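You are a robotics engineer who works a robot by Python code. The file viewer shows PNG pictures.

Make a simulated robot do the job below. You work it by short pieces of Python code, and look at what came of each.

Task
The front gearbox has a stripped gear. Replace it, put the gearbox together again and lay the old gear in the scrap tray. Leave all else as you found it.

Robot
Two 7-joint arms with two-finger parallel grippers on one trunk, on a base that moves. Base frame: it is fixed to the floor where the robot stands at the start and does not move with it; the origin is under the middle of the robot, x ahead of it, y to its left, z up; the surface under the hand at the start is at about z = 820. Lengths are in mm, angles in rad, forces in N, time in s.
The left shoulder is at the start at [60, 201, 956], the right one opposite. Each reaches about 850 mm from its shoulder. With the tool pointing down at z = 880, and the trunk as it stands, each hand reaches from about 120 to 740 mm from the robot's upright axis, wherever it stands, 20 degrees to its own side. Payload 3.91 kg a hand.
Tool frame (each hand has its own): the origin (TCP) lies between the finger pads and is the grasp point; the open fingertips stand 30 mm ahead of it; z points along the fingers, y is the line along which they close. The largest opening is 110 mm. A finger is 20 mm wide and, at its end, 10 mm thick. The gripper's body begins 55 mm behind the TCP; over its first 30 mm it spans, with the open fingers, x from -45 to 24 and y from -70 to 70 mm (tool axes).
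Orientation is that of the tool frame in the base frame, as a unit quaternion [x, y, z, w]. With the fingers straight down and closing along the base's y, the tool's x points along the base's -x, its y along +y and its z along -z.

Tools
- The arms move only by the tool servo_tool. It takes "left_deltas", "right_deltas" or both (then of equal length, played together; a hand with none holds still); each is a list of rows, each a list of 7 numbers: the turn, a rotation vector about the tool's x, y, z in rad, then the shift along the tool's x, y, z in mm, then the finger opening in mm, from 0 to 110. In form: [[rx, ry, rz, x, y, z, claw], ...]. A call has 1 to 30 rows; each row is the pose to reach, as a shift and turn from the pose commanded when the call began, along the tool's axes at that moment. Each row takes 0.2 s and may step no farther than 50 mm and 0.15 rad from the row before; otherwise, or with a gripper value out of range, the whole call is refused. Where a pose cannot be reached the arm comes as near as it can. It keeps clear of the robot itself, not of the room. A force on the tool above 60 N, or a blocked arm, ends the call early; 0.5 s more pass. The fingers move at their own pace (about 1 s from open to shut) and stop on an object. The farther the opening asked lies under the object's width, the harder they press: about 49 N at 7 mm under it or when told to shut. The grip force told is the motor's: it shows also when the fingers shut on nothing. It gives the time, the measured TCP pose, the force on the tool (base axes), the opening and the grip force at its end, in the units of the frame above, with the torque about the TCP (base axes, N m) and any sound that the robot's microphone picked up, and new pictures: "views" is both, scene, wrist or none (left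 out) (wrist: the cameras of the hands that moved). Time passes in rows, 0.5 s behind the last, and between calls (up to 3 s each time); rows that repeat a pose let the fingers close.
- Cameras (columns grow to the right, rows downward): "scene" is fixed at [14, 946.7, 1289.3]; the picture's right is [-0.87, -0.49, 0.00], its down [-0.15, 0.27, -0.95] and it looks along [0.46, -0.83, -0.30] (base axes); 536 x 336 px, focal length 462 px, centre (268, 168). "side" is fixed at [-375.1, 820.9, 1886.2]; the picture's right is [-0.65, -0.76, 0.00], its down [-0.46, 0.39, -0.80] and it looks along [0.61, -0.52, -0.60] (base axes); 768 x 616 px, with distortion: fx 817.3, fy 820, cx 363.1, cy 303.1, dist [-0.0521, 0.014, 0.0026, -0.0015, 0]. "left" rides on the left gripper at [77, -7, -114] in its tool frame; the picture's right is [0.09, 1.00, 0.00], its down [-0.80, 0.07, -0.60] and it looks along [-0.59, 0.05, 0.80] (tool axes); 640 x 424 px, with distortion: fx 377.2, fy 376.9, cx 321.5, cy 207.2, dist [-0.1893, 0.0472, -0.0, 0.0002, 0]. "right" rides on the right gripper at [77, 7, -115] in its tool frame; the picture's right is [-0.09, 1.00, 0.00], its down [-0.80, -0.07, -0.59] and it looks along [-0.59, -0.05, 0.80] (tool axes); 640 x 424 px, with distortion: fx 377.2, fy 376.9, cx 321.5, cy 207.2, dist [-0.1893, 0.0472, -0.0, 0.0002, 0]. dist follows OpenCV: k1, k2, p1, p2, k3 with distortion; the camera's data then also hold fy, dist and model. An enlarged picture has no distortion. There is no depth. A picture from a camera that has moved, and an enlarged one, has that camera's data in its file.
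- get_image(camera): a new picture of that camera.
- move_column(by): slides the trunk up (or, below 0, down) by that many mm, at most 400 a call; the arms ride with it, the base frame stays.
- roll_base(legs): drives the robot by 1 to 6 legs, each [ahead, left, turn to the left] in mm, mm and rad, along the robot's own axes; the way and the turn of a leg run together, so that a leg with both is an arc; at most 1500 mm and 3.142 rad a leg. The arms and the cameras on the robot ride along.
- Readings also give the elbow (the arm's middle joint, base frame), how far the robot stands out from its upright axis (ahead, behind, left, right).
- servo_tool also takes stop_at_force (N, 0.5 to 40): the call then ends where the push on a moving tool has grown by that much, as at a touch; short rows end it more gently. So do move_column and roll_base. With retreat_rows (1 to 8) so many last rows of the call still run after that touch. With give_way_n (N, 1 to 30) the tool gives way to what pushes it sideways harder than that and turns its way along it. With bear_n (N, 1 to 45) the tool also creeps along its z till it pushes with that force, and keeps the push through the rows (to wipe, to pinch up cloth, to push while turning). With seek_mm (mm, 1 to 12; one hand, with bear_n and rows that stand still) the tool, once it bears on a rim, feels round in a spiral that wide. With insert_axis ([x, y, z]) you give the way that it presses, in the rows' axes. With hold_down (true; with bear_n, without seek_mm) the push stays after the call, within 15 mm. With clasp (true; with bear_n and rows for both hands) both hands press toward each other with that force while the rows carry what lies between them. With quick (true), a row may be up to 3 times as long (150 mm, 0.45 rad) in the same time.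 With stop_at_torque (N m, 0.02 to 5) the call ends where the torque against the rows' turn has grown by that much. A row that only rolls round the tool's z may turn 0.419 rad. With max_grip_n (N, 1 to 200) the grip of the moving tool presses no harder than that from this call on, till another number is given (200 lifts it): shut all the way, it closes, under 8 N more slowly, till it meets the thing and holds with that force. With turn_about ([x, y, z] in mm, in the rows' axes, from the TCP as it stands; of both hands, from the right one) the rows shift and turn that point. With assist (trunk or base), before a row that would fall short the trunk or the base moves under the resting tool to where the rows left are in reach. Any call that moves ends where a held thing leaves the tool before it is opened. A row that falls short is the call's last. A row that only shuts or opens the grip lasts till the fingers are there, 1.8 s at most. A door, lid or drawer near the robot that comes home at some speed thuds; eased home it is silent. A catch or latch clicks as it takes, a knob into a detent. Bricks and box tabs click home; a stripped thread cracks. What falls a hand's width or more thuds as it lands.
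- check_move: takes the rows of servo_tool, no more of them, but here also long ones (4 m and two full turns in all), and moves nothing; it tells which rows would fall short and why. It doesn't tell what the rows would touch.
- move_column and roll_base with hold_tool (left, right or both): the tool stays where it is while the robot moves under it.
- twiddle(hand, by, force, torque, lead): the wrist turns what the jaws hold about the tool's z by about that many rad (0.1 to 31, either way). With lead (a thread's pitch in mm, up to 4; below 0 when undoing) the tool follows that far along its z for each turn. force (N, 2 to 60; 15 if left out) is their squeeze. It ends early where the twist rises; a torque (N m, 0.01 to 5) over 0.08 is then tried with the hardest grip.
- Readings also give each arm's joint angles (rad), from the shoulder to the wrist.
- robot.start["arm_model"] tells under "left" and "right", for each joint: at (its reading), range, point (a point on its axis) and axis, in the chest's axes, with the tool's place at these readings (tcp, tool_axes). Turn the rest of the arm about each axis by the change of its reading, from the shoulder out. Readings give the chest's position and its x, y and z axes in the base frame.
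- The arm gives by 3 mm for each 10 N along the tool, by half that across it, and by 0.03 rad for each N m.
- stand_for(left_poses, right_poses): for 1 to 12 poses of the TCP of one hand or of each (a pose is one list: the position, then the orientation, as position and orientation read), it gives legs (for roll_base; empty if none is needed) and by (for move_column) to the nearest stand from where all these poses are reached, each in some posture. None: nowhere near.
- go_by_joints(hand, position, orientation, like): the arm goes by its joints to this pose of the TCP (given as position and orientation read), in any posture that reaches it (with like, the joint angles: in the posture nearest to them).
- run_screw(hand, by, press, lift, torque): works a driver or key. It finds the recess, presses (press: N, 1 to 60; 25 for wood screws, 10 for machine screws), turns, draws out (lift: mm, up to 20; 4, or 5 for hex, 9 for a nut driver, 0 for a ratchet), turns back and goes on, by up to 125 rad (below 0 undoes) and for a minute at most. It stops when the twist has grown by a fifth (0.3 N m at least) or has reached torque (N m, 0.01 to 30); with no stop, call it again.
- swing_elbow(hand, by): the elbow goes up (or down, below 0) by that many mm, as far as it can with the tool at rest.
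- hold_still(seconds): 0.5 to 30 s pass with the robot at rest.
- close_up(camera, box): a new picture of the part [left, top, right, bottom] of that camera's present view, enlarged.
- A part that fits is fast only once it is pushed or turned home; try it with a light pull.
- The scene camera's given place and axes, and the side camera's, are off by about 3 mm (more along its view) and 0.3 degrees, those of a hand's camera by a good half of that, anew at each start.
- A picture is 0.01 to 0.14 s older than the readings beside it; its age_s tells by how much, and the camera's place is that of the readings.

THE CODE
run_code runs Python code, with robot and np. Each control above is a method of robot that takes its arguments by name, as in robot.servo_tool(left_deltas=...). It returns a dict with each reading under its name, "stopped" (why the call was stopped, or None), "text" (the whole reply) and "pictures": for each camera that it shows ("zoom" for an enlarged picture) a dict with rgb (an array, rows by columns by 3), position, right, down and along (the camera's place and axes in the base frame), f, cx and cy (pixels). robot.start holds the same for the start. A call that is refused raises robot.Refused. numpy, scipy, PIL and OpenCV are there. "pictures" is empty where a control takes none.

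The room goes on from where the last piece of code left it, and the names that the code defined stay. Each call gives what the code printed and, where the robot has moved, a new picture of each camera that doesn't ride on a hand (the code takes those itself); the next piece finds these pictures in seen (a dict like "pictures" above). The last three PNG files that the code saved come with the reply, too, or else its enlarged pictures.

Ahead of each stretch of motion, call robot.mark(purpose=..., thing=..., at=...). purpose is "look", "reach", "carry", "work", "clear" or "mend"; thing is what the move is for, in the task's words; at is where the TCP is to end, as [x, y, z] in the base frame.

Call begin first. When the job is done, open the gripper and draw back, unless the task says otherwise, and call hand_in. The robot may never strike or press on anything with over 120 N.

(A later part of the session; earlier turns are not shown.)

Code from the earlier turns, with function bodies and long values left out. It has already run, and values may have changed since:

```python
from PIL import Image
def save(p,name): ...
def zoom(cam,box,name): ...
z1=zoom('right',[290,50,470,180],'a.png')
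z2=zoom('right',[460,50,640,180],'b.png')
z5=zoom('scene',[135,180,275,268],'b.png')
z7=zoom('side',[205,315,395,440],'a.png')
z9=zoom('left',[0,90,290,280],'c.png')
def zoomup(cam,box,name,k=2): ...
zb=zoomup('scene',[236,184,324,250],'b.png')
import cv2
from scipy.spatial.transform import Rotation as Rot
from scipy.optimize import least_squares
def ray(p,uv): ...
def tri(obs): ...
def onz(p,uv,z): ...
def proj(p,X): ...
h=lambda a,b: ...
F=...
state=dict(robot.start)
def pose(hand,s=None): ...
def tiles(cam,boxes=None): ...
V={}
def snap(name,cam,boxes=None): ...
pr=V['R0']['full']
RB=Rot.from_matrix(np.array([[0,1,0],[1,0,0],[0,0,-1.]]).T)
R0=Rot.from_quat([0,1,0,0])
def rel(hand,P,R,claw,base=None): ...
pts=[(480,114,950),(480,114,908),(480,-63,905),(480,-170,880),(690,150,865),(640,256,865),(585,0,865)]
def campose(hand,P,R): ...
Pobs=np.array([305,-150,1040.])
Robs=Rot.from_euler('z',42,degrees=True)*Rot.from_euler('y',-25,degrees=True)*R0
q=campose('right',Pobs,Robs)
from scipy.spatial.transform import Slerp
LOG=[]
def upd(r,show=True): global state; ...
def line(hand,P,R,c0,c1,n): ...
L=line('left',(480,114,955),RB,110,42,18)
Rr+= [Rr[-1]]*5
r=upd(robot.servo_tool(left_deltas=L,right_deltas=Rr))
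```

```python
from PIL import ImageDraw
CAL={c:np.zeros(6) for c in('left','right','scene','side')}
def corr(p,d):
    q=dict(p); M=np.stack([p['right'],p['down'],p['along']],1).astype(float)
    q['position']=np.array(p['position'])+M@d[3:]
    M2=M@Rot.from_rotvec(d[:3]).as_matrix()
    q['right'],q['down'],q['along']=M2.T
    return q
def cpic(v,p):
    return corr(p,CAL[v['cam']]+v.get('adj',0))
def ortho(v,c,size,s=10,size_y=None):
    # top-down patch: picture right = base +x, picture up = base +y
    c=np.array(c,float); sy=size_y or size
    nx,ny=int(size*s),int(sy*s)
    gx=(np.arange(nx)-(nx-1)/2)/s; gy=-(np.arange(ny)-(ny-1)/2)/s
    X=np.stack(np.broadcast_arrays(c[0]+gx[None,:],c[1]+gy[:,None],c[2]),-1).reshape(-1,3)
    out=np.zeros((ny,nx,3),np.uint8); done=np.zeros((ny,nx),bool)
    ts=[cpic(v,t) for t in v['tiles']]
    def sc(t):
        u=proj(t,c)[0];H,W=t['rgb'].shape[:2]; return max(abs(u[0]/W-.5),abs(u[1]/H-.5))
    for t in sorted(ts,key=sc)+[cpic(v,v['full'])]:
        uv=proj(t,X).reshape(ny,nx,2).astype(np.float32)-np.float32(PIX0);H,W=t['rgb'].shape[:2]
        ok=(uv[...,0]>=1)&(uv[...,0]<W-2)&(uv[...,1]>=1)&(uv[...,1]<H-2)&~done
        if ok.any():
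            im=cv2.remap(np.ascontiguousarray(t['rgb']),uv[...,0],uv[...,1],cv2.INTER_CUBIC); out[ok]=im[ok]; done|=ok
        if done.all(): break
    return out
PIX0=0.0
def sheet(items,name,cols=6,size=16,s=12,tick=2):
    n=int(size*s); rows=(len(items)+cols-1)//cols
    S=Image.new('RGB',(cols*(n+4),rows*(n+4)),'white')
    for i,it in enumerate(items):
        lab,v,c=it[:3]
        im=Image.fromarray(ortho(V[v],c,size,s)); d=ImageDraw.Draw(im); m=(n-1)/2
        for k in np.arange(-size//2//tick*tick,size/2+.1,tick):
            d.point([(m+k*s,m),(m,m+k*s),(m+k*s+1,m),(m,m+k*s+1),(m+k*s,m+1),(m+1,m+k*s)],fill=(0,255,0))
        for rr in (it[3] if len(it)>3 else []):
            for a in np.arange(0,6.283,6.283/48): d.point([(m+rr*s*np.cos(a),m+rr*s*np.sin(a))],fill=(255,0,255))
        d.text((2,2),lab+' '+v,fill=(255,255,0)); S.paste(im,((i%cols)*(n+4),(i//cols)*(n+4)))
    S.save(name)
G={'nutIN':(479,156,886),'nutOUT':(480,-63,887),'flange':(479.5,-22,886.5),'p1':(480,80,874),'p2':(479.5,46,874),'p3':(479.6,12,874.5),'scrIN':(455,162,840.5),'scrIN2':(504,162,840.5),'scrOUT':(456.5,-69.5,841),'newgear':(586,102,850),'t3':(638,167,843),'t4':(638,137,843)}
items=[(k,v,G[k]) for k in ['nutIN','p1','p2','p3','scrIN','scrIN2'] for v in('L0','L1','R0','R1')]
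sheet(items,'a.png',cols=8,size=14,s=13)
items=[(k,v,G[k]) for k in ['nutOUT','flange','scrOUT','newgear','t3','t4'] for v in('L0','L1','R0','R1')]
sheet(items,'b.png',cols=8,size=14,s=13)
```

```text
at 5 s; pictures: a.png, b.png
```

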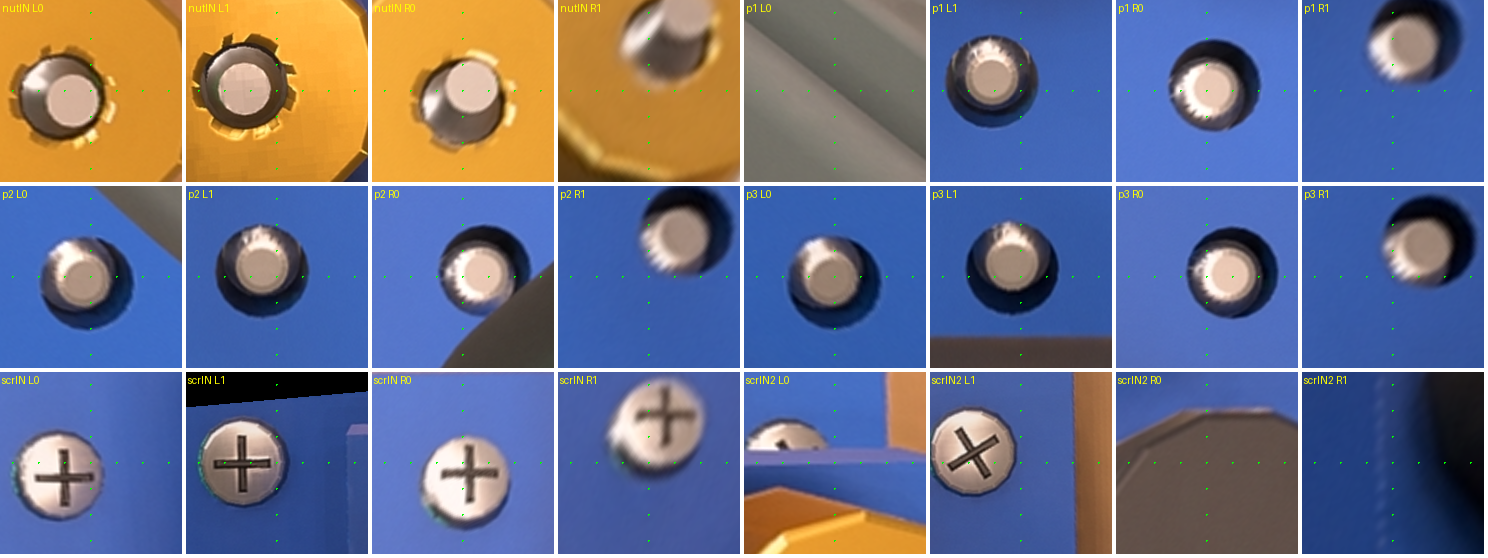

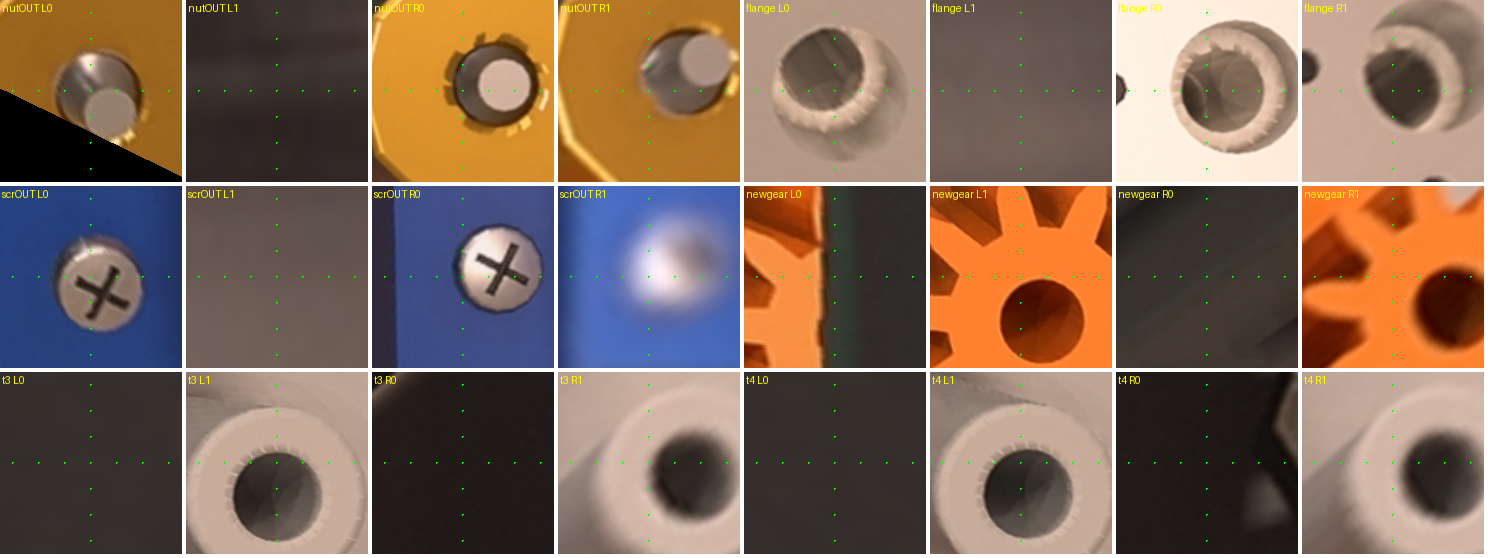

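```python
OBS=[]  # (feature, view, normalized xy in the camera)
def addobs(items,cols,size,s,picks):
    n=int(size*s);m=(n-1)/2
    for name,(u,w) in picks:
        i=int(w//(n+4))*cols+int(u//(n+4)); lab,v,c=items[i][:3]
        X=np.array(c,float)+[(u%(n+4)-m)/s,-(w%(n+4)-m)/s,0]
        q=cpic(V[v],V[v]['full']); d=X-q['position']
        OBS.append((name or lab,v,np.array([d@q['right'],d@q['down']])/(d@q['along']),np.linalg.norm(d)))
        G.setdefault(name or lab,tuple(X))
ia=[(k,v,G[k]) for k in ['nutIN','p1','p2','p3','scrIN','scrIN2'] for v in('L0','L1','R0','R1')]
ib=[(k,v,G[k]) for k in ['nutOUT','flange','scrOUT','newgear','t3','t4'] for v in('L0','L1','R0','R1')]
addobs(ia,8,14,13,[(None,x) for x in [(72,100),(238,89),(472,87),(686,13),(992,76),(1211,88),(1413,42),(82,275),(261,264),(482,273),(682,235),(831,274),(1012,260),(1228,276),(1427,244),(64,478),(242,464),(469,474),(665,415)]]+[('h1',(992,82)),('h1',(1215,85)),('h2',(87,283)),('h2',(262,271)),('h2',(485,270)),('h3',(835,283)),('h3',(1012,269)),('h3',(1233,272)),('h3',(1430,241))])
addobs(ib,8,14,13,[(None,x) for x in [(110,112),(505,85),(705,60),(102,293),(502,269),(1042,321),(1457,308),(277,497),(695,476),(1028,494),(1445,474)]])
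def BA(show=True):
    fs=sorted({o[0] for o in OBS}); vs=sorted({o[1] for o in OBS}); cs=['left','right']
    x0=np.r_[np.concatenate([CAL[c] for c in cs]),np.concatenate([V[v].get('adj',np.zeros(6)) for v in vs]),np.concatenate([G[f] for f in fs])]
    def un(x):
        return {c:x[6*i:6*i+6] for i,c in enumerate(cs)},{v:x[12+6*i:18+6*i] for i,v in enumerate(vs)},{f:x[12+6*len(vs)+3*i:][:3] for i,f in enumerate(fs)}
    def res(x):
        C,A,X=un(x); Q={v:corr(V[v]['full'],C[V[v]['cam']]+A[v]) for v in vs}; r=[]
        for f,v,xy,dist in OBS:
            q=Q[v];d=X[f]-q['position']; r+=list((np.array([d@q['right'],d@q['down']])/(d@q['along'])-xy)/0.0004)
        for c in cs: r+=list(C[c]/np.r_[[.003]*3,[1.7]*3])
        for v in vs: r+=list(A[v]/np.r_[[.0012]*3,[.35]*3])
        return np.array(r)
    so=least_squares(res,x0,x_scale='jac'); C,A,X=un(so.x)
    cov=np.linalg.pinv(so.jac.T@so.jac); sd=np.sqrt(np.diag(cov))
    for c in cs: CAL[c]=C[c].copy()
    for v in vs: V[v]['adj']=A[v].copy()
    for f in fs: G[f]=tuple(X[f])
    if show:
        print('rms',np.sqrt(np.mean(so.fun[:2*len(OBS)]**2)))
        for i,c in enumerate(cs): print(c,C[c]*[1e3,1e3,1e3,1,1,1],'sd',sd[6*i:6*i+6]*[1e3,1e3,1e3,1,1,1])
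        for v in vs: print(v,A[v]*[1e3,1e3,1e3,1,1,1])
        for i,f in enumerate(fs): print(f,X[f],sd[12+6*len(vs)+3*i:][:3])
BA()
Image.fromarray(ortho(V['L1'],(480,110,887),70,8,130)).save('a.png')
def upright(p,name,k=1):
    im=Image.fromarray(p['rgb']).rotate(180); im.resize((im.width*k,im.height*k),Image.LANCZOS).save(name)
upright(robot.close_up(camera='right',box=[335,140,442,225])['pictures']['zoom'],'b.png',2)
save(robot.close_up(camera='left',box=[220,80,420,212])['pictures']['zoom'],'c.png')
```

```text
rms 0.47935217752793846
left [-0.75  0.37 -1.5   0.98 -0.72  0.48] sd [1.95 1.98 1.59 0.7  0.87 1.06]
right [ 1.46  0.28 -2.81 -0.41 -1.22 -2.2 ] sd [1.74 1.83 1.81 0.8  0.98 1.05]
L0 [-0.19  0.56  0.28 -0.03  0.01  0.04]
L1 [ 0.07 -0.5  -0.52  0.07 -0.04 -0.02]
R0 [-0.87  0.06 -0.14 -0.14  0.14 -0.21]
R1 [ 1.1  -0.02 -0.31  0.12 -0.19  0.12]
h1 [478.7   81.02 873.37] [0.5  0.49 1.04]
h2 [479.32  46.83 873.45] [0.5  0.5  1.03]
h3 [480.    12.55 873.51] [0.5  0.54 1.03]
newgear [589.27  98.41 847.72] [0.72 0.57 1.12]
nutIN [476.94 156.59 886.21] [0.53 0.51 1.07]
nutOUT [481.59 -63.03 886.64] [0.52 0.64 1.04]
p1 [478.7   81.15 872.79] [0.5  0.49 1.04]
p2 [479.36  46.91 872.79] [0.49 0.5  1.03]
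p3 [480.08  12.6  872.8 ] [0.5  0.54 1.03]
scrIN [453.05 162.07 839.64] [0.51 0.52 1.09]
scrOUT [457.71 -69.5  840.37] [0.54 0.66 1.1 ]
t3 [639.73 164.7  840.71] [0.89 0.65 1.21]
t4 [640.25 134.79 840.83] [0.86 0.63 1.18]
at 5 s; pictures: a.png, b.png, c.png
```

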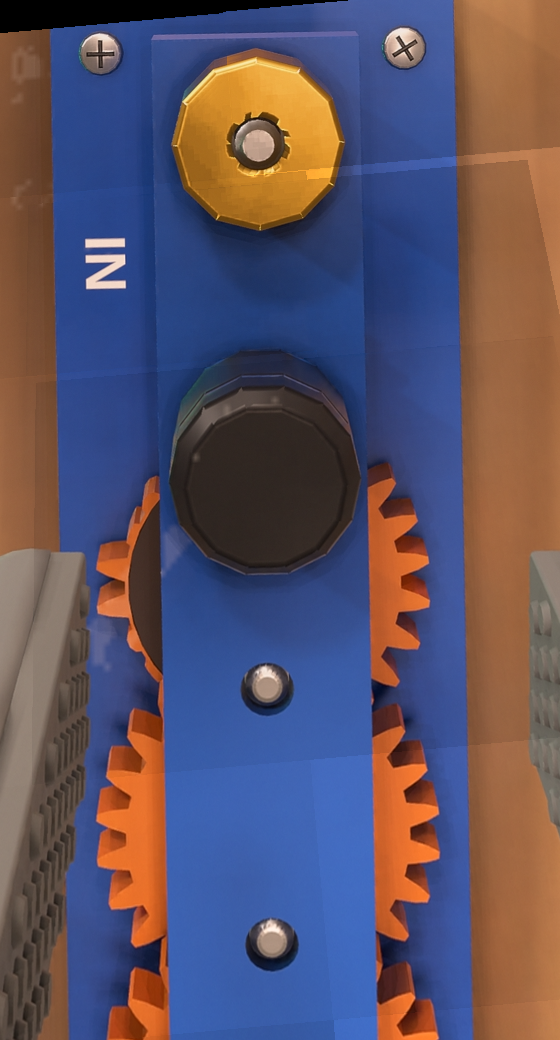

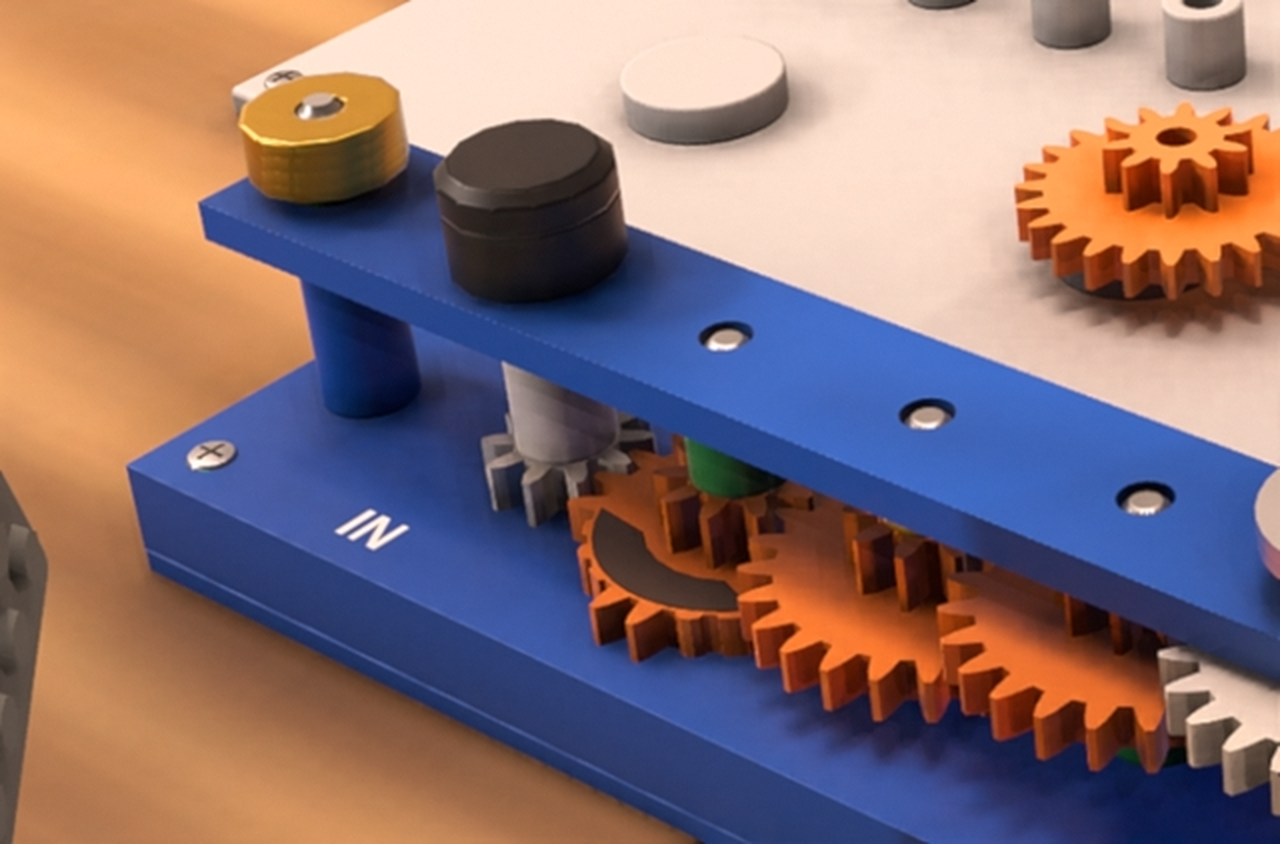

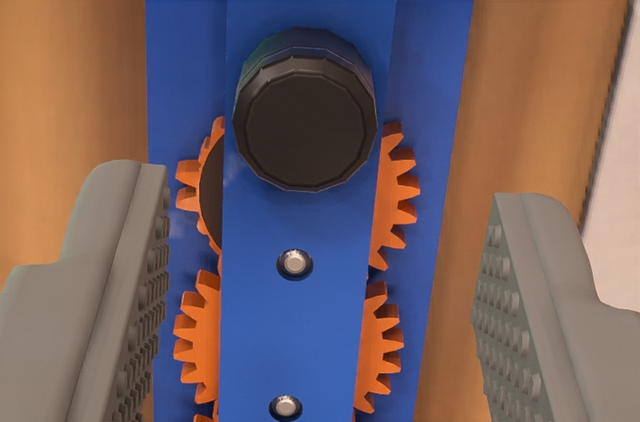

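```python
def toolframe(v):
    # tool pose from the (finer) camera data of a picture
    f=v['full']; M=np.stack([f['right'],f['down'],f['along']],1).astype(float)
    R=Rot.from_matrix(M@MC.T); return np.array(f['position'])-R.apply(TC),R
Ms=[];Ts=[]
for k in('L0','L1'):
    f=V[k]['full'];p,R=V[k]['pose']; Ms.append(R.as_matrix().T@np.stack([f['right'],f['down'],f['along']],1)); Ts.append(R.inv().apply(np.array(f['position'])-p)); print(np.round(Ms[-1],4).tolist(),Ts[-1])
MC=Rot.from_matrix(np.mean(Ms,0)).as_matrix();TC=np.mean(Ts,0)
def cz(cam,box,adj=0):
    return corr(robot.close_up(camera=cam,box=box)['pictures']['zoom'],CAL[cam]+adj)
pa=cz('left',[225,115,305,185]);pb=cz('left',[355,120,435,190])
S=Image.new('RGB',(1280,424));S.paste(Image.fromarray(pa['rgb']),(0,0));S.paste(Image.fromarray(pb['rgb']),(640,0))
P,R=toolframe(V['L1']);d=ImageDraw.Draw(S)
for p,ox,sg in((pa,0,-1),(pb,640,1)):
    for X in [(10,21.05,30),(-10,21.05,30),(10,21.05,10),(10,31.05,30),(10,21.05,20)]:
        u=proj(p,P+R.apply(np.array(X)*[1,sg,1]))[0]; d.ellipse([ox+u[0]-2,u[1]-2,ox+u[0]+2,u[1]+2],outline='red')
S.save('a.png')
def wire(p,cyls,name,k=2,rot=True,pts=()):
    im=Image.fromarray(p['rgb']); im=im.resize((im.width*k,im.height*k),Image.LANCZOS); d=ImageDraw.Draw(im)
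    a=np.linspace(0,2*np.pi,72,endpoint=False)
    for (x,y,z,r) in cyls:
        for u in proj(p,np.stack([x+r*np.cos(a),y+r*np.sin(a),z+0*a],1)): 
            u=(u+.5)*k-.5; d.rectangle([u[0]-.5,u[1]-.5,u[0]+.5,u[1]+.5],fill=(0,255,0))
    for X in pts:
        u=(proj(p,X)[0]+.5)*k-.5; d.ellipse([u[0]-2,u[1]-2,u[0]+2,u[1]+2],outline='red')
    if rot: im=im.rotate(180)
    if name: im.save(name)
    return im
ax=np.array(G['nutIN'])[:2]-np.array(G['nutOUT'])[:2]; print(np.linalg.norm(ax)); ax/=np.linalg.norm(ax); YAW=np.arctan2(-ax[0],ax[1]); print(YAW)
p2=np.array(G['p2'])[:2]; PIN={k:p2+ax*34.27*(2-k) for k in range(5)}; print(PIN)
pR=cz('right',[335,140,442,225],V['R1']['adj'])
wire(pR,[(*PIN[0],888,12),(*PIN[0],874.4,12),(*G['nutIN'][:2],884.4,11),(*G['nutIN'][:2],875.4,11),(*G['nutIN'][:2],838.5,7),(*PIN[1],845,26),(*PIN[2],852,26),(*PIN[3],859,26)],'b.png')
pR2=cz('right',[255,115,362,200],V['R1']['adj'])
wire(pR2,[(*PIN[4],886,14),(*PIN[4],882,14),(*G['nutOUT'][:2],884.4,11),(*PIN[4],866,26),(*PIN[3],859,26)],'c.png')
```

```text
[[0.0891, -0.7995, -0.5941], [0.996, 0.0728, 0.0515], [0.0022, -0.5963, 0.8027]] [  76.43   -6.4  -112.45]
[[0.0882, -0.8013, -0.5917], [0.9961, 0.072, 0.0509], [0.0017, -0.5939, 0.8044]] [  76.3    -6.78 -113.62]
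219.66914737851113
0.02117966802507486
{0: array([477.91, 115.44]), 1: array([478.63,  81.17]), 2: array([479.36,  46.91]), 3: array([480.08,  12.65]), 4: array([480.81, -21.61])}
at 5 s; pictures: a.png, b.png, c.png
```

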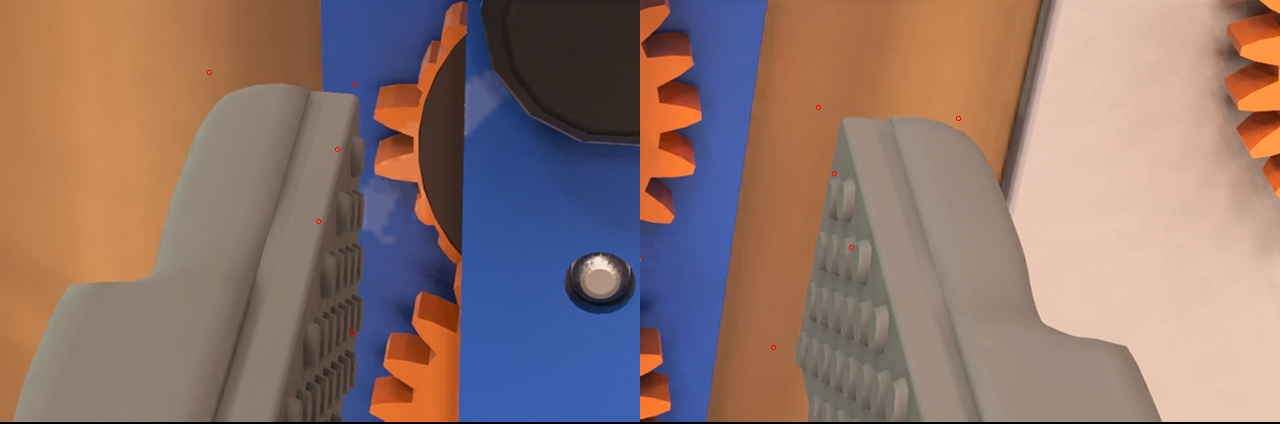

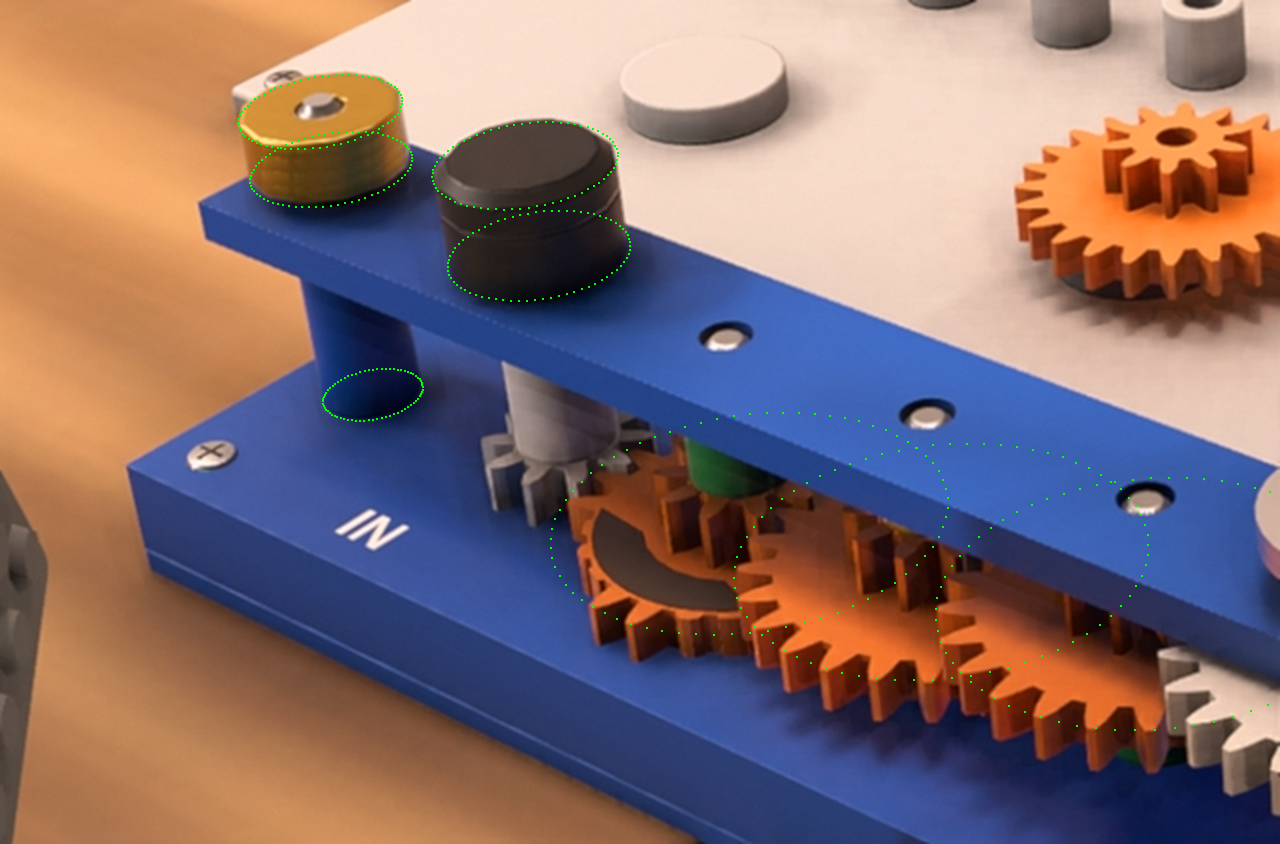

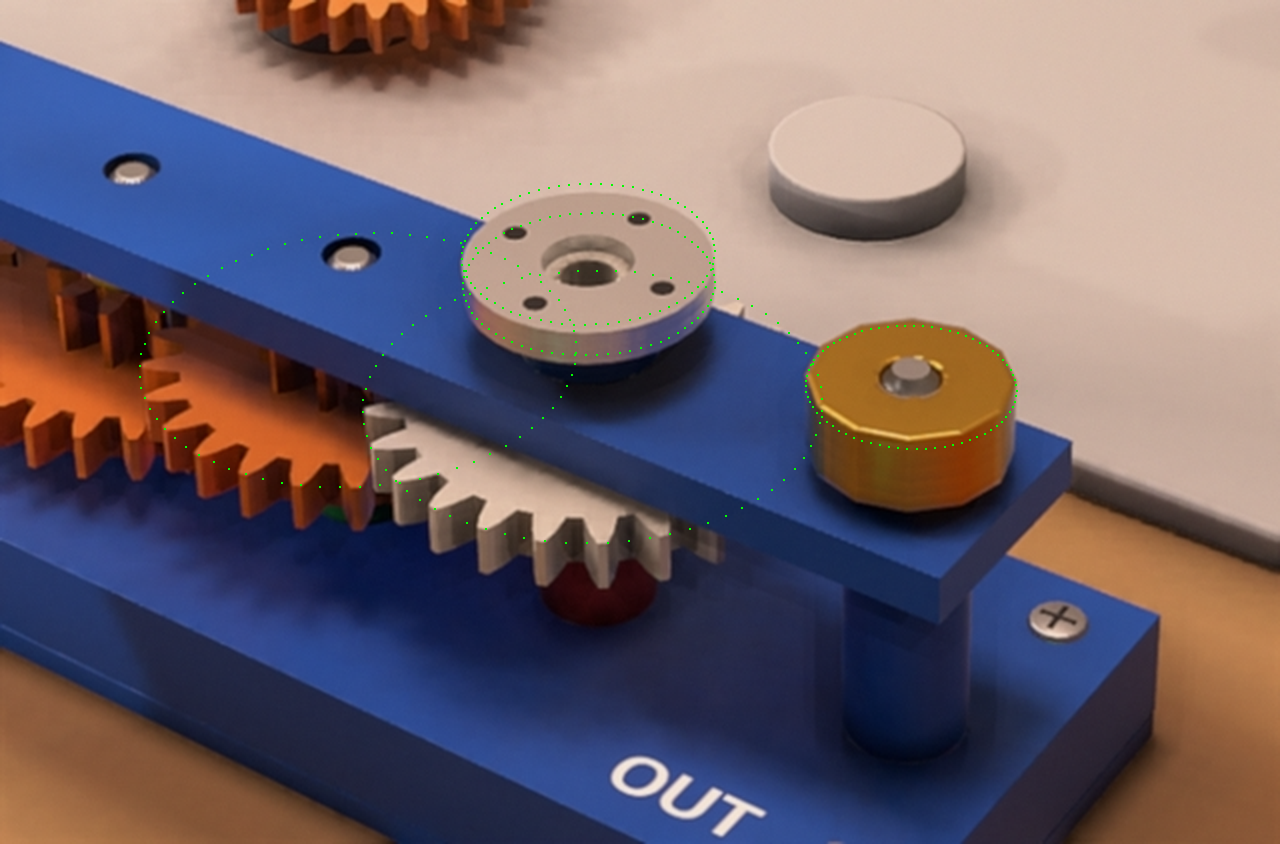

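```python
t1=V['L0']['tiles'][2];t2=V['L0']['tiles'][-1]
S=Image.new('RGB',(1280,424));S.paste(Image.fromarray(t1['rgb']),(0,0));S.paste(Image.fromarray(t2['rgb']),(640,0));S.save('a.png')
Image.fromarray(ortho(V['L1'],(620,130,832),200,5,240)).save('b.png')
Image.fromarray(ortho(V['R0'],(560,20,832),260,3,560)).save('c.png')
print(V['L0']['full']['position'],V['L1']['full']['position'])
for i in range(3): print(robot.get_image(camera='left')['pictures']['left']['position'])
print(robot.get_image(camera='left').keys())
```

```text
[ 310.9  211.8 1139.2] [ 473.6  191.1 1069.1]
[ 473.6  191.1 1069.1]
[ 473.6  191.1 1069.1]
[ 473.6  191.1 1069.1]
dict_keys(['stopped', 'text', 'taken', 'pictures'])
at 5 s; pictures: a.png, b.png, c.png
```

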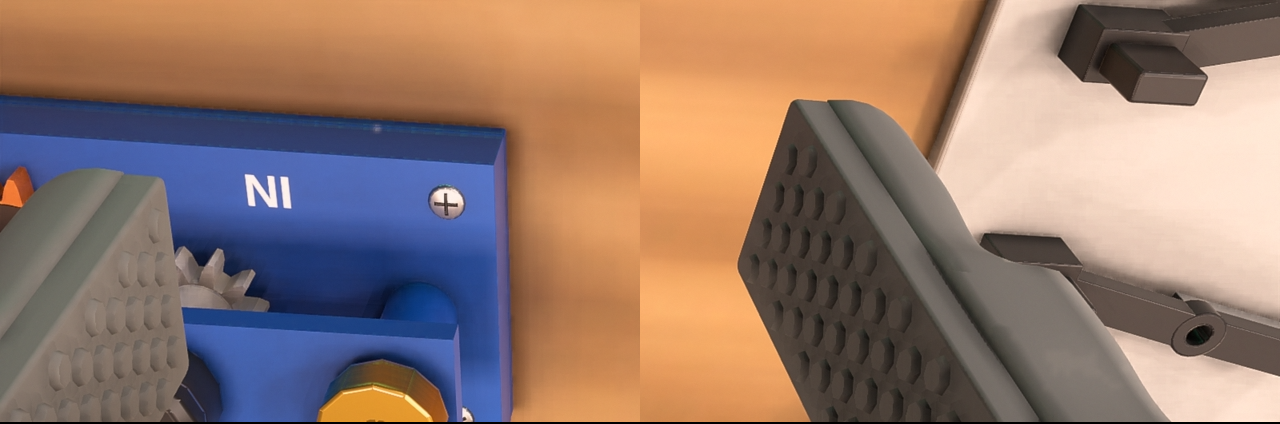

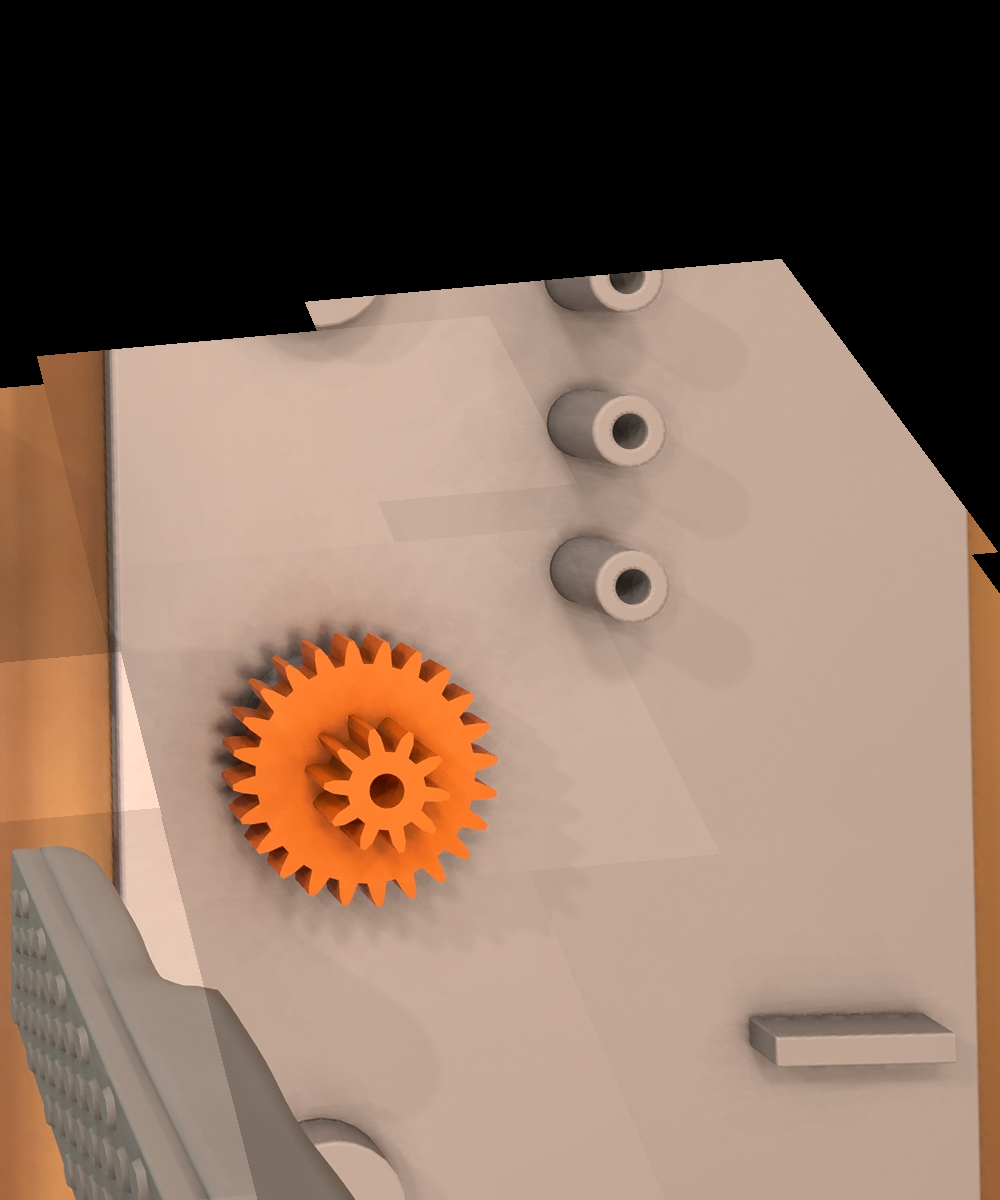

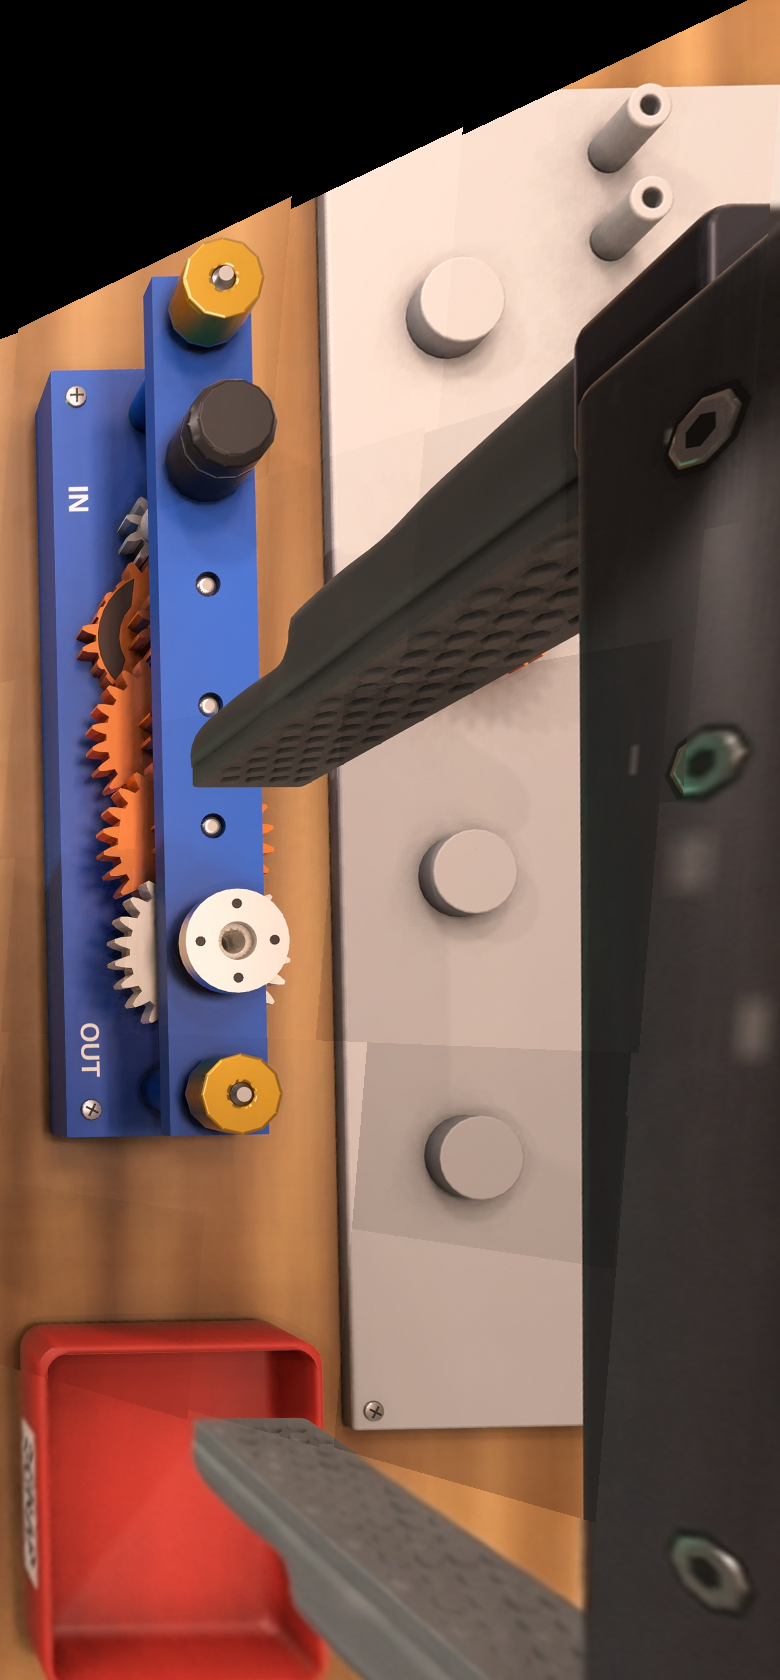

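```python
def nrm(p,uv): return np.array([(uv[0]-p['cx'])/p['f'],(uv[1]-p['cy'])/p['f']])
FO=[(nrm(t1,(163,178)),1,-55.1),(nrm(t1,(188,362)),-1,-55.1),(nrm(t2,(153,100)),1,55.1),(nrm(t2,(98,265)),-1,55.1),(nrm(pa,(358,97)),1,-21.05),(nrm(pb,(203,118)),1,21.05),(nrm(pb,(157,362)),-1,21.05)]
def fres(x):
    M=MC@Rot.from_rotvec(x[:3]).as_matrix(); r=[]
    for xy,sx,y in FO:
        c=M.T@(np.array([sx*x[7],y+np.sign(y)*x[6],29.7])-x[3:6]); r+=list((c[:2]/c[2]-xy)/0.001)
    return np.r_[r,(x[:3]-CAL['left'][:3])/.002]
so=least_squares(fres,np.r_[0,0,0,TC,.7,9.7]);print(so.x*[1e3,1e3,1e3,1,1,1,1,1],so.fun)
print('BA says',TC+MC@CAL['left'][3:])
vR1=V['R1'];qR1=cpic(vR1,vR1['full']);qL1=cpic(V['L1'],V['L1']['full']);qR0=cpic(V['R0'],V['R0']['full'])
def fromortho(q,c,size,s,sy,uv):
    X=np.array(c,float)+[(uv[0]-(size*s-1)/2)/s,-(uv[1]-(sy*s-1)/2)/s,0]; return (q,proj(q,X)[0])
oR0=lambda uv:fromortho(qR0,(560,20,832),260,3,560,uv); oL1=lambda uv:fromortho(qL1,(620,130,832),200,5,240,uv)
un=lambda p,uv:(p,((1279.5-uv[0])/2-.25,(p['rgb'].shape[0]*2-.5-uv[1])/2-.25))
print('disc0',tri([oR0((462,300)),un(pR,(703,76))]))
print('disc2',tri([oR0((474,871)),un(pR2,(867,149))]))
print('disc3',onz(*oR0((481,1157)),833))
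print('matscrew',tri([un(pR,(284,77)),(z5,(253,289)),(z7,(237,473))]))
for z in(826,827,828): print('tube foot',z,onz(*oL1((584,573)),z), 'disc0 foot',onz(*oR0((449,314)),z))
for z in(831,833): print('rail',onz(*oL1((776,1050)),z),onz(*oL1((955,1047)),z))
```

```text
[  -0.64   -0.09   -0.94   77.4    -6.67 -112.95    0.88    9.7 ] [-0.15 -0.86  0.01  2.68  0.2   1.28 -0.56  2.55  0.08 -0.64 -0.07  0.39  0.49 -5.4   0.05 -0.23  0.28]
BA says [  76.74   -5.65 -112.22]
disc0 (array([584.63, 200.44, 831.4 ]), [0.0, 0.0])
disc2 (array([587.32,   9.19, 833.19]), [0.1, 0.1])
disc3 [589.65 -85.68 833.  ]
matscrew (array([549.92, 269.3 , 828.14]), [1.5, 1.9, 3.2])
tube foot 826 [641.03 133.88 826.  ] disc0 foot [584.62 200.67 826.  ]
tube foot 827 [640.34 134.12 827.  ] disc0 foot [583.82 199.76 827.  ]
tube foot 828 [639.66 134.36 828.  ] disc0 foot [583.02 198.84 828.  ]
rail [676.17  39.25 831.  ] [712.13  39.85 831.  ]
rail [674.47  40.53 833.  ] [710.13  41.13 833.  ]
at 5 s; pictures: none, as the robot has not moved
```

```python
CALP=MC.T@(so.x[3:6]-TC)
def BA(show=True):
    fs=sorted({o[0] for o in OBS}); vs=sorted({o[1] for o in OBS}); cs=['left','right']
    x0=np.r_[np.concatenate([CAL[c] for c in cs]),np.concatenate([V[v].get('adj',np.zeros(6)) for v in vs]),np.concatenate([G[f] for f in fs])]
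    def un(x):
        return {c:x[6*i:6*i+6] for i,c in enumerate(cs)},{v:x[12+6*i:18+6*i] for i,v in enumerate(vs)},{f:x[12+6*len(vs)+3*i:][:3] for i,f in enumerate(fs)}
    def res(x):
        C,A,X=un(x); Q={v:corr(V[v]['full'],C[V[v]['cam']]+A[v]) for v in vs}; r=[]
        for f,v,xy,dist in OBS:
            q=Q[v];d=X[f]-q['position']; r+=list((np.array([d@q['right'],d@q['down']])/(d@q['along'])-xy)/0.0004)
        r+=list(C['right']/np.r_[[.003]*3,[1.7]*3])
        r+=list((C['left']-np.r_[-.00064,-.00009,-.00094,CALP])/np.r_[.001,.0005,.001,.08,.3,.4])
        for v in vs: r+=list(A[v]/np.r_[[.0012]*3,[.35]*3])
        return np.array(r)
    so=least_squares(res,x0,x_scale='jac'); C,A,X=un(so.x)
    for c in cs: CAL[c]=C[c].copy()
    for v in vs: V[v]['adj']=A[v].copy()
    for f in fs: G[f]=tuple(X[f])
    if show:
        print('rms',np.sqrt(np.mean(so.fun[:2*len(OBS)]**2)))
        for c in cs: print(c,C[c]*[1e3,1e3,1e3,1,1,1])
        for v in vs: print(v,A[v]*[1e3,1e3,1e3,1,1,1])
        for f in fs: print(f,X[f])
BA()
def geom():
    global ax,YAW,PIN,RG
    ax=np.array(G['nutIN'])[:2]-np.array(G['nutOUT'])[:2]; ax/=np.linalg.norm(ax); YAW=np.arctan2(-ax[0],ax[1])
    PIN={k:np.array(G['p2'])[:2]+ax*np.linalg.norm(np.array(G['p1'])[:2]-G['p3'][:2])/2*(2-k) for k in range(5)}; RG=Rot.from_euler('z',YAW)*RB
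    print(YAW,PIN)
geom()
def cur():
    f=robot.get_image(camera='left')['pictures']['left']; return toolframe(dict(full=f))
def sm(t): return t*t*(3-2*t)
def rows_to(base,P,R,c0,c1,n,frm=None):
    p0,r0=frm or base; sl=Slerp([0,1],Rot.concatenate([r0,R]))
    return [rel('left',p0+(np.array(P)-p0)*sm(i/n),sl(sm(i/n)),c0+(c1-c0)*sm(i/n),base) for i in range(1,n+1)]
def run(rows,**kw):
    r=upd(robot.servo_tool(left_deltas=rows,**kw)); p,R=cur()
    print('    cam-based',p,np.round((R*RG.inv()).as_rotvec(),4).tolist()); LOG[-1]['camP']=p;LOG[-1]['camR']=R; return r
T=np.r_[PIN[0],907.]
robot.mark(purpose='reach',thing='input knob',at=T.tolist())
b=cur();print(b[0],T)
r=run(rows_to(b,T,RG,42,36,6))
NEAR=[[x,y,x+130,y+86] for y in (0,60,110,150,185) for x in (160,255,350)]
snap('L2','left',NEAR)
save(robot.close_up(camera='left',box=[170,40,470,240])['pictures']['zoom'],'a.png')
upright(robot.close_up(camera='right',box=[345,160,452,245])['pictures']['zoom'],'b.png',1)
```

```text
rms 0.4953743178525205
left [-0.86  0.2  -1.28  0.04 -0.72 -0.17]
right [ 1.04  0.91 -2.76 -0.49 -1.31 -2.71]
L0 [ 0.07  1.58  0.23  0.36 -0.05 -0.02]
L1 [-0.38  0.1  -0.72  0.25  0.28  0.31]
R0 [-0.61  0.02 -0.16 -0.24  0.06 -0.32]
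R1 [ 0.78  0.13 -0.28  0.22 -0.12  0.2 ]
h1 [478.05  80.9  874.08]
h2 [478.68  46.73 874.17]
h3 [479.38  12.48 874.21]
newgear [588.48  98.31 848.56]
nutIN [476.28 156.39 886.95]
nutOUT [481.02 -63.02 887.23]
p1 [478.06  81.03 873.51]
p2 [478.72  46.81 873.51]
p3 [479.46  12.53 873.5 ]
scrIN [452.42 161.85 840.45]
scrOUT [457.16 -69.46 841.01]
t3 [638.79 164.53 841.65]
t4 [639.34 134.66 841.75]
0.021640989538396774 {0: array([477.24, 115.31]), 1: array([477.98,  81.06]), 2: array([478.72,  46.81]), 3: array([479.47,  12.57]), 4: array([480.21, -21.68])}
[480.48 114.9  955.97] [477.24 115.31 907.  ]
t 6.4 stop None P [476.2 115.3 904.8] rot [0.0014, 0.0042, 0.0255] F [0.4, -1.0, -0.5] T [0.01, 0.03, 0.01] open 37.1 grip 0.1
    {"left joints allow a turn about the tool's z of": [2.269, -5.061]}
    cam-based [475.91 114.29 907.19] [0.0034, 0.0019, 0.0012]
at 6 s; pictures: scene, side, a.png, b.png
```

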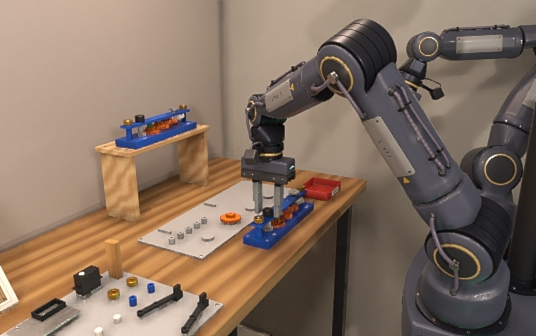

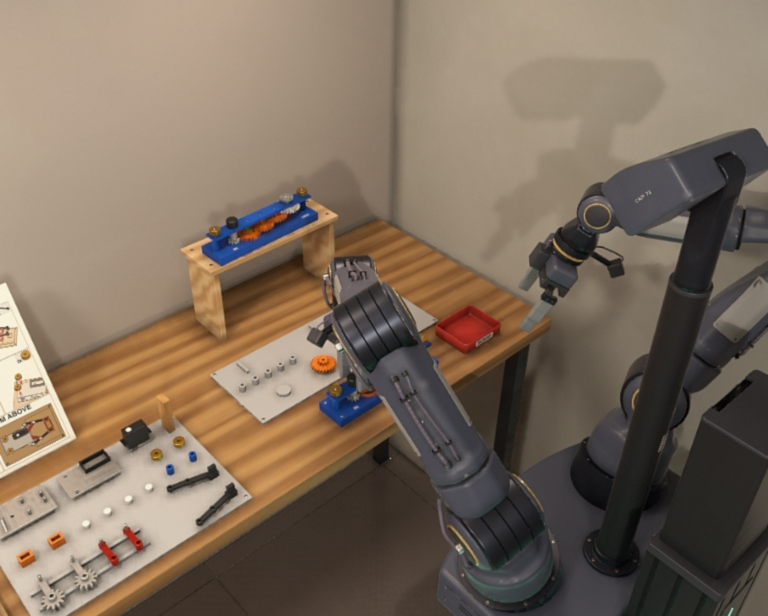

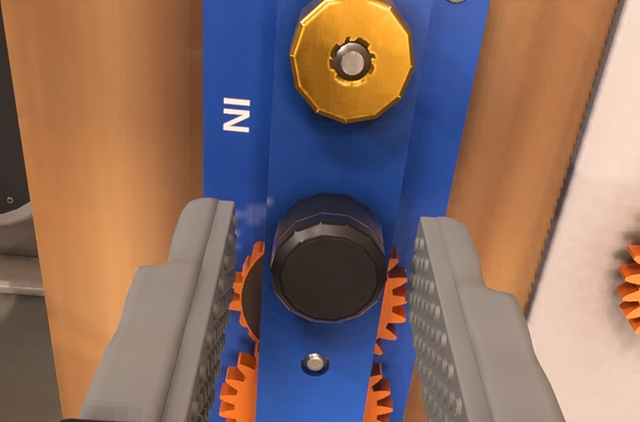

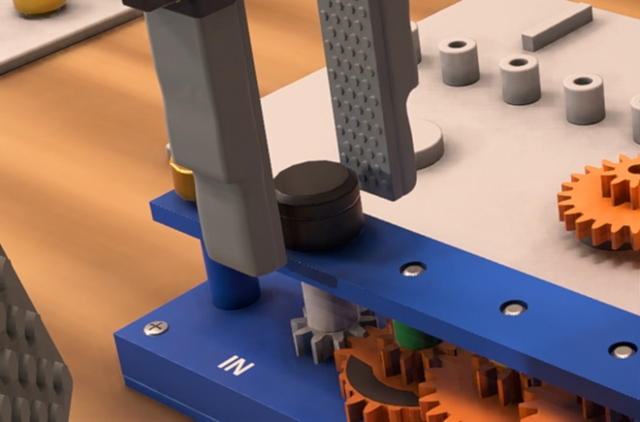

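```python
from scipy import ndimage as ndi
from scipy.optimize import minimize
def fitc(v,c,r,search=3.,sign=0,s=12,arc=None):
    size=2*(r+search)+2; im=ortho(v,c,size,s).astype(np.float32); n=im.shape[0]; m=(n-1)/2
    g=cv2.GaussianBlur(im,(0,0),1.2); gx=cv2.Sobel(g,-1,1,0)/8; gy=cv2.Sobel(g,-1,0,1)/8
    a=np.linspace(0,2*np.pi,72,endpoint=False) if arc is None else np.radians(np.linspace(*arc,48))
    ca,sa=np.cos(a),-np.sin(a)
    def score(cx,cy,rr):
        X=(np.asarray(cx)[...,None]+rr*s*ca).astype(np.float32).reshape(-1,len(a));Y=(np.asarray(cy)[...,None]+rr*s*sa).astype(np.float32).reshape(-1,len(a))
        rad=cv2.remap(gx,X,Y,cv2.INTER_LINEAR)*ca[:,None]+cv2.remap(gy,X,Y,cv2.INTER_LINEAR)*sa[:,None]
        e=np.linalg.norm(rad,axis=-1) if sign==0 else np.clip(-sign*rad.mean(-1),0,None)
        return np.sqrt(e).mean(-1)
    k=np.arange(-search*s,search*s+.1,1.);CX,CY=np.meshgrid(m+k,m+k); sc=score(CX,CY,r); i=sc.argmax()
    x0=np.array([CX.flat[i],CY.flat[i],r*s])
    o=minimize(lambda x:-score(x[0],x[1],x[2]/s)[0]+1e-3*(x[2]-r*s)**2,x0,method='Nelder-Mead',options=dict(initial_simplex=x0+np.r_[[[0,0,0]],np.eye(3)],xatol=.03))
    return np.array(c,float)+[(o.x[0]-m)/s,-(o.x[1]-m)/s,0],o.x[2]/s,-o.fun
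RAD={'nutIN':(1.95,0),'nutOUT':(1.95,0),'p1':(1.9,0),'p2':(1.9,0),'p3':(1.9,0),'h1':(3.53,-1),'h2':(3.53,-1),'h3':(3.53,-1),'scrIN':(3.3,1),'scrOUT':(3.3,1),'scrIN2':(3.3,1)}
def addpt(f,vn,X):
    global OBS
    q=cpic(V[vn],V[vn]['full']); d=X-q['position']
    OBS=[o for o in OBS if not(o[0]==f and o[1]==vn)]
    OBS.append((f,vn,np.array([d@q['right'],d@q['down']])/(d@q['along']),np.linalg.norm(d)))
def meas(vn,fs,add=True,search=3.):
    its=[]
    for f in fs:
        X,rr,sc=fitc(V[vn],G[f],RAD[f][0],search,RAD[f][1]); print(vn,f,'off',(X-G[f])[:2],'r',round(rr,2),'score',round(sc,1)); its.append((f,vn,X,[rr]))
        if add: addpt(f,vn,X)
    return its
its=meas('L1',['nutIN','p1','h1','h2','h3','scrIN'],add=False)+meas('L2',['nutIN','p1','h1','h2','scrIN'],add=False)
sheet(its,'a.png',cols=6,size=12,s=16)
```

```text
L1 nutIN off [0.38 0.07] r 1.99 score 7.4
L1 p1 off [ 0.01 -0.14] r 2.04 score 5.0
L1 h1 off [-0.    0.04] r 3.55 score 3.4
L1 h2 off [0.02 0.04] r 3.56 score 3.7
L1 h3 off [-0.02  0.08] r 3.54 score 3.6
L1 scrIN off [0.1  0.16] r 3.16 score 3.8
L2 nutIN off [-0.14 -0.41] r 1.98 score 5.8
L2 p1 off [-0.55 -0.53] r 2.04 score 5.0
L2 h1 off [-0.57 -0.3 ] r 3.57 score 2.7
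L2 h2 off [-2.46  3.28] r 3.53 score 0.6
L2 scrIN off [-0.44 -0.26] r 3.17 score 4.1
at 6 s; pictures: a.png
```

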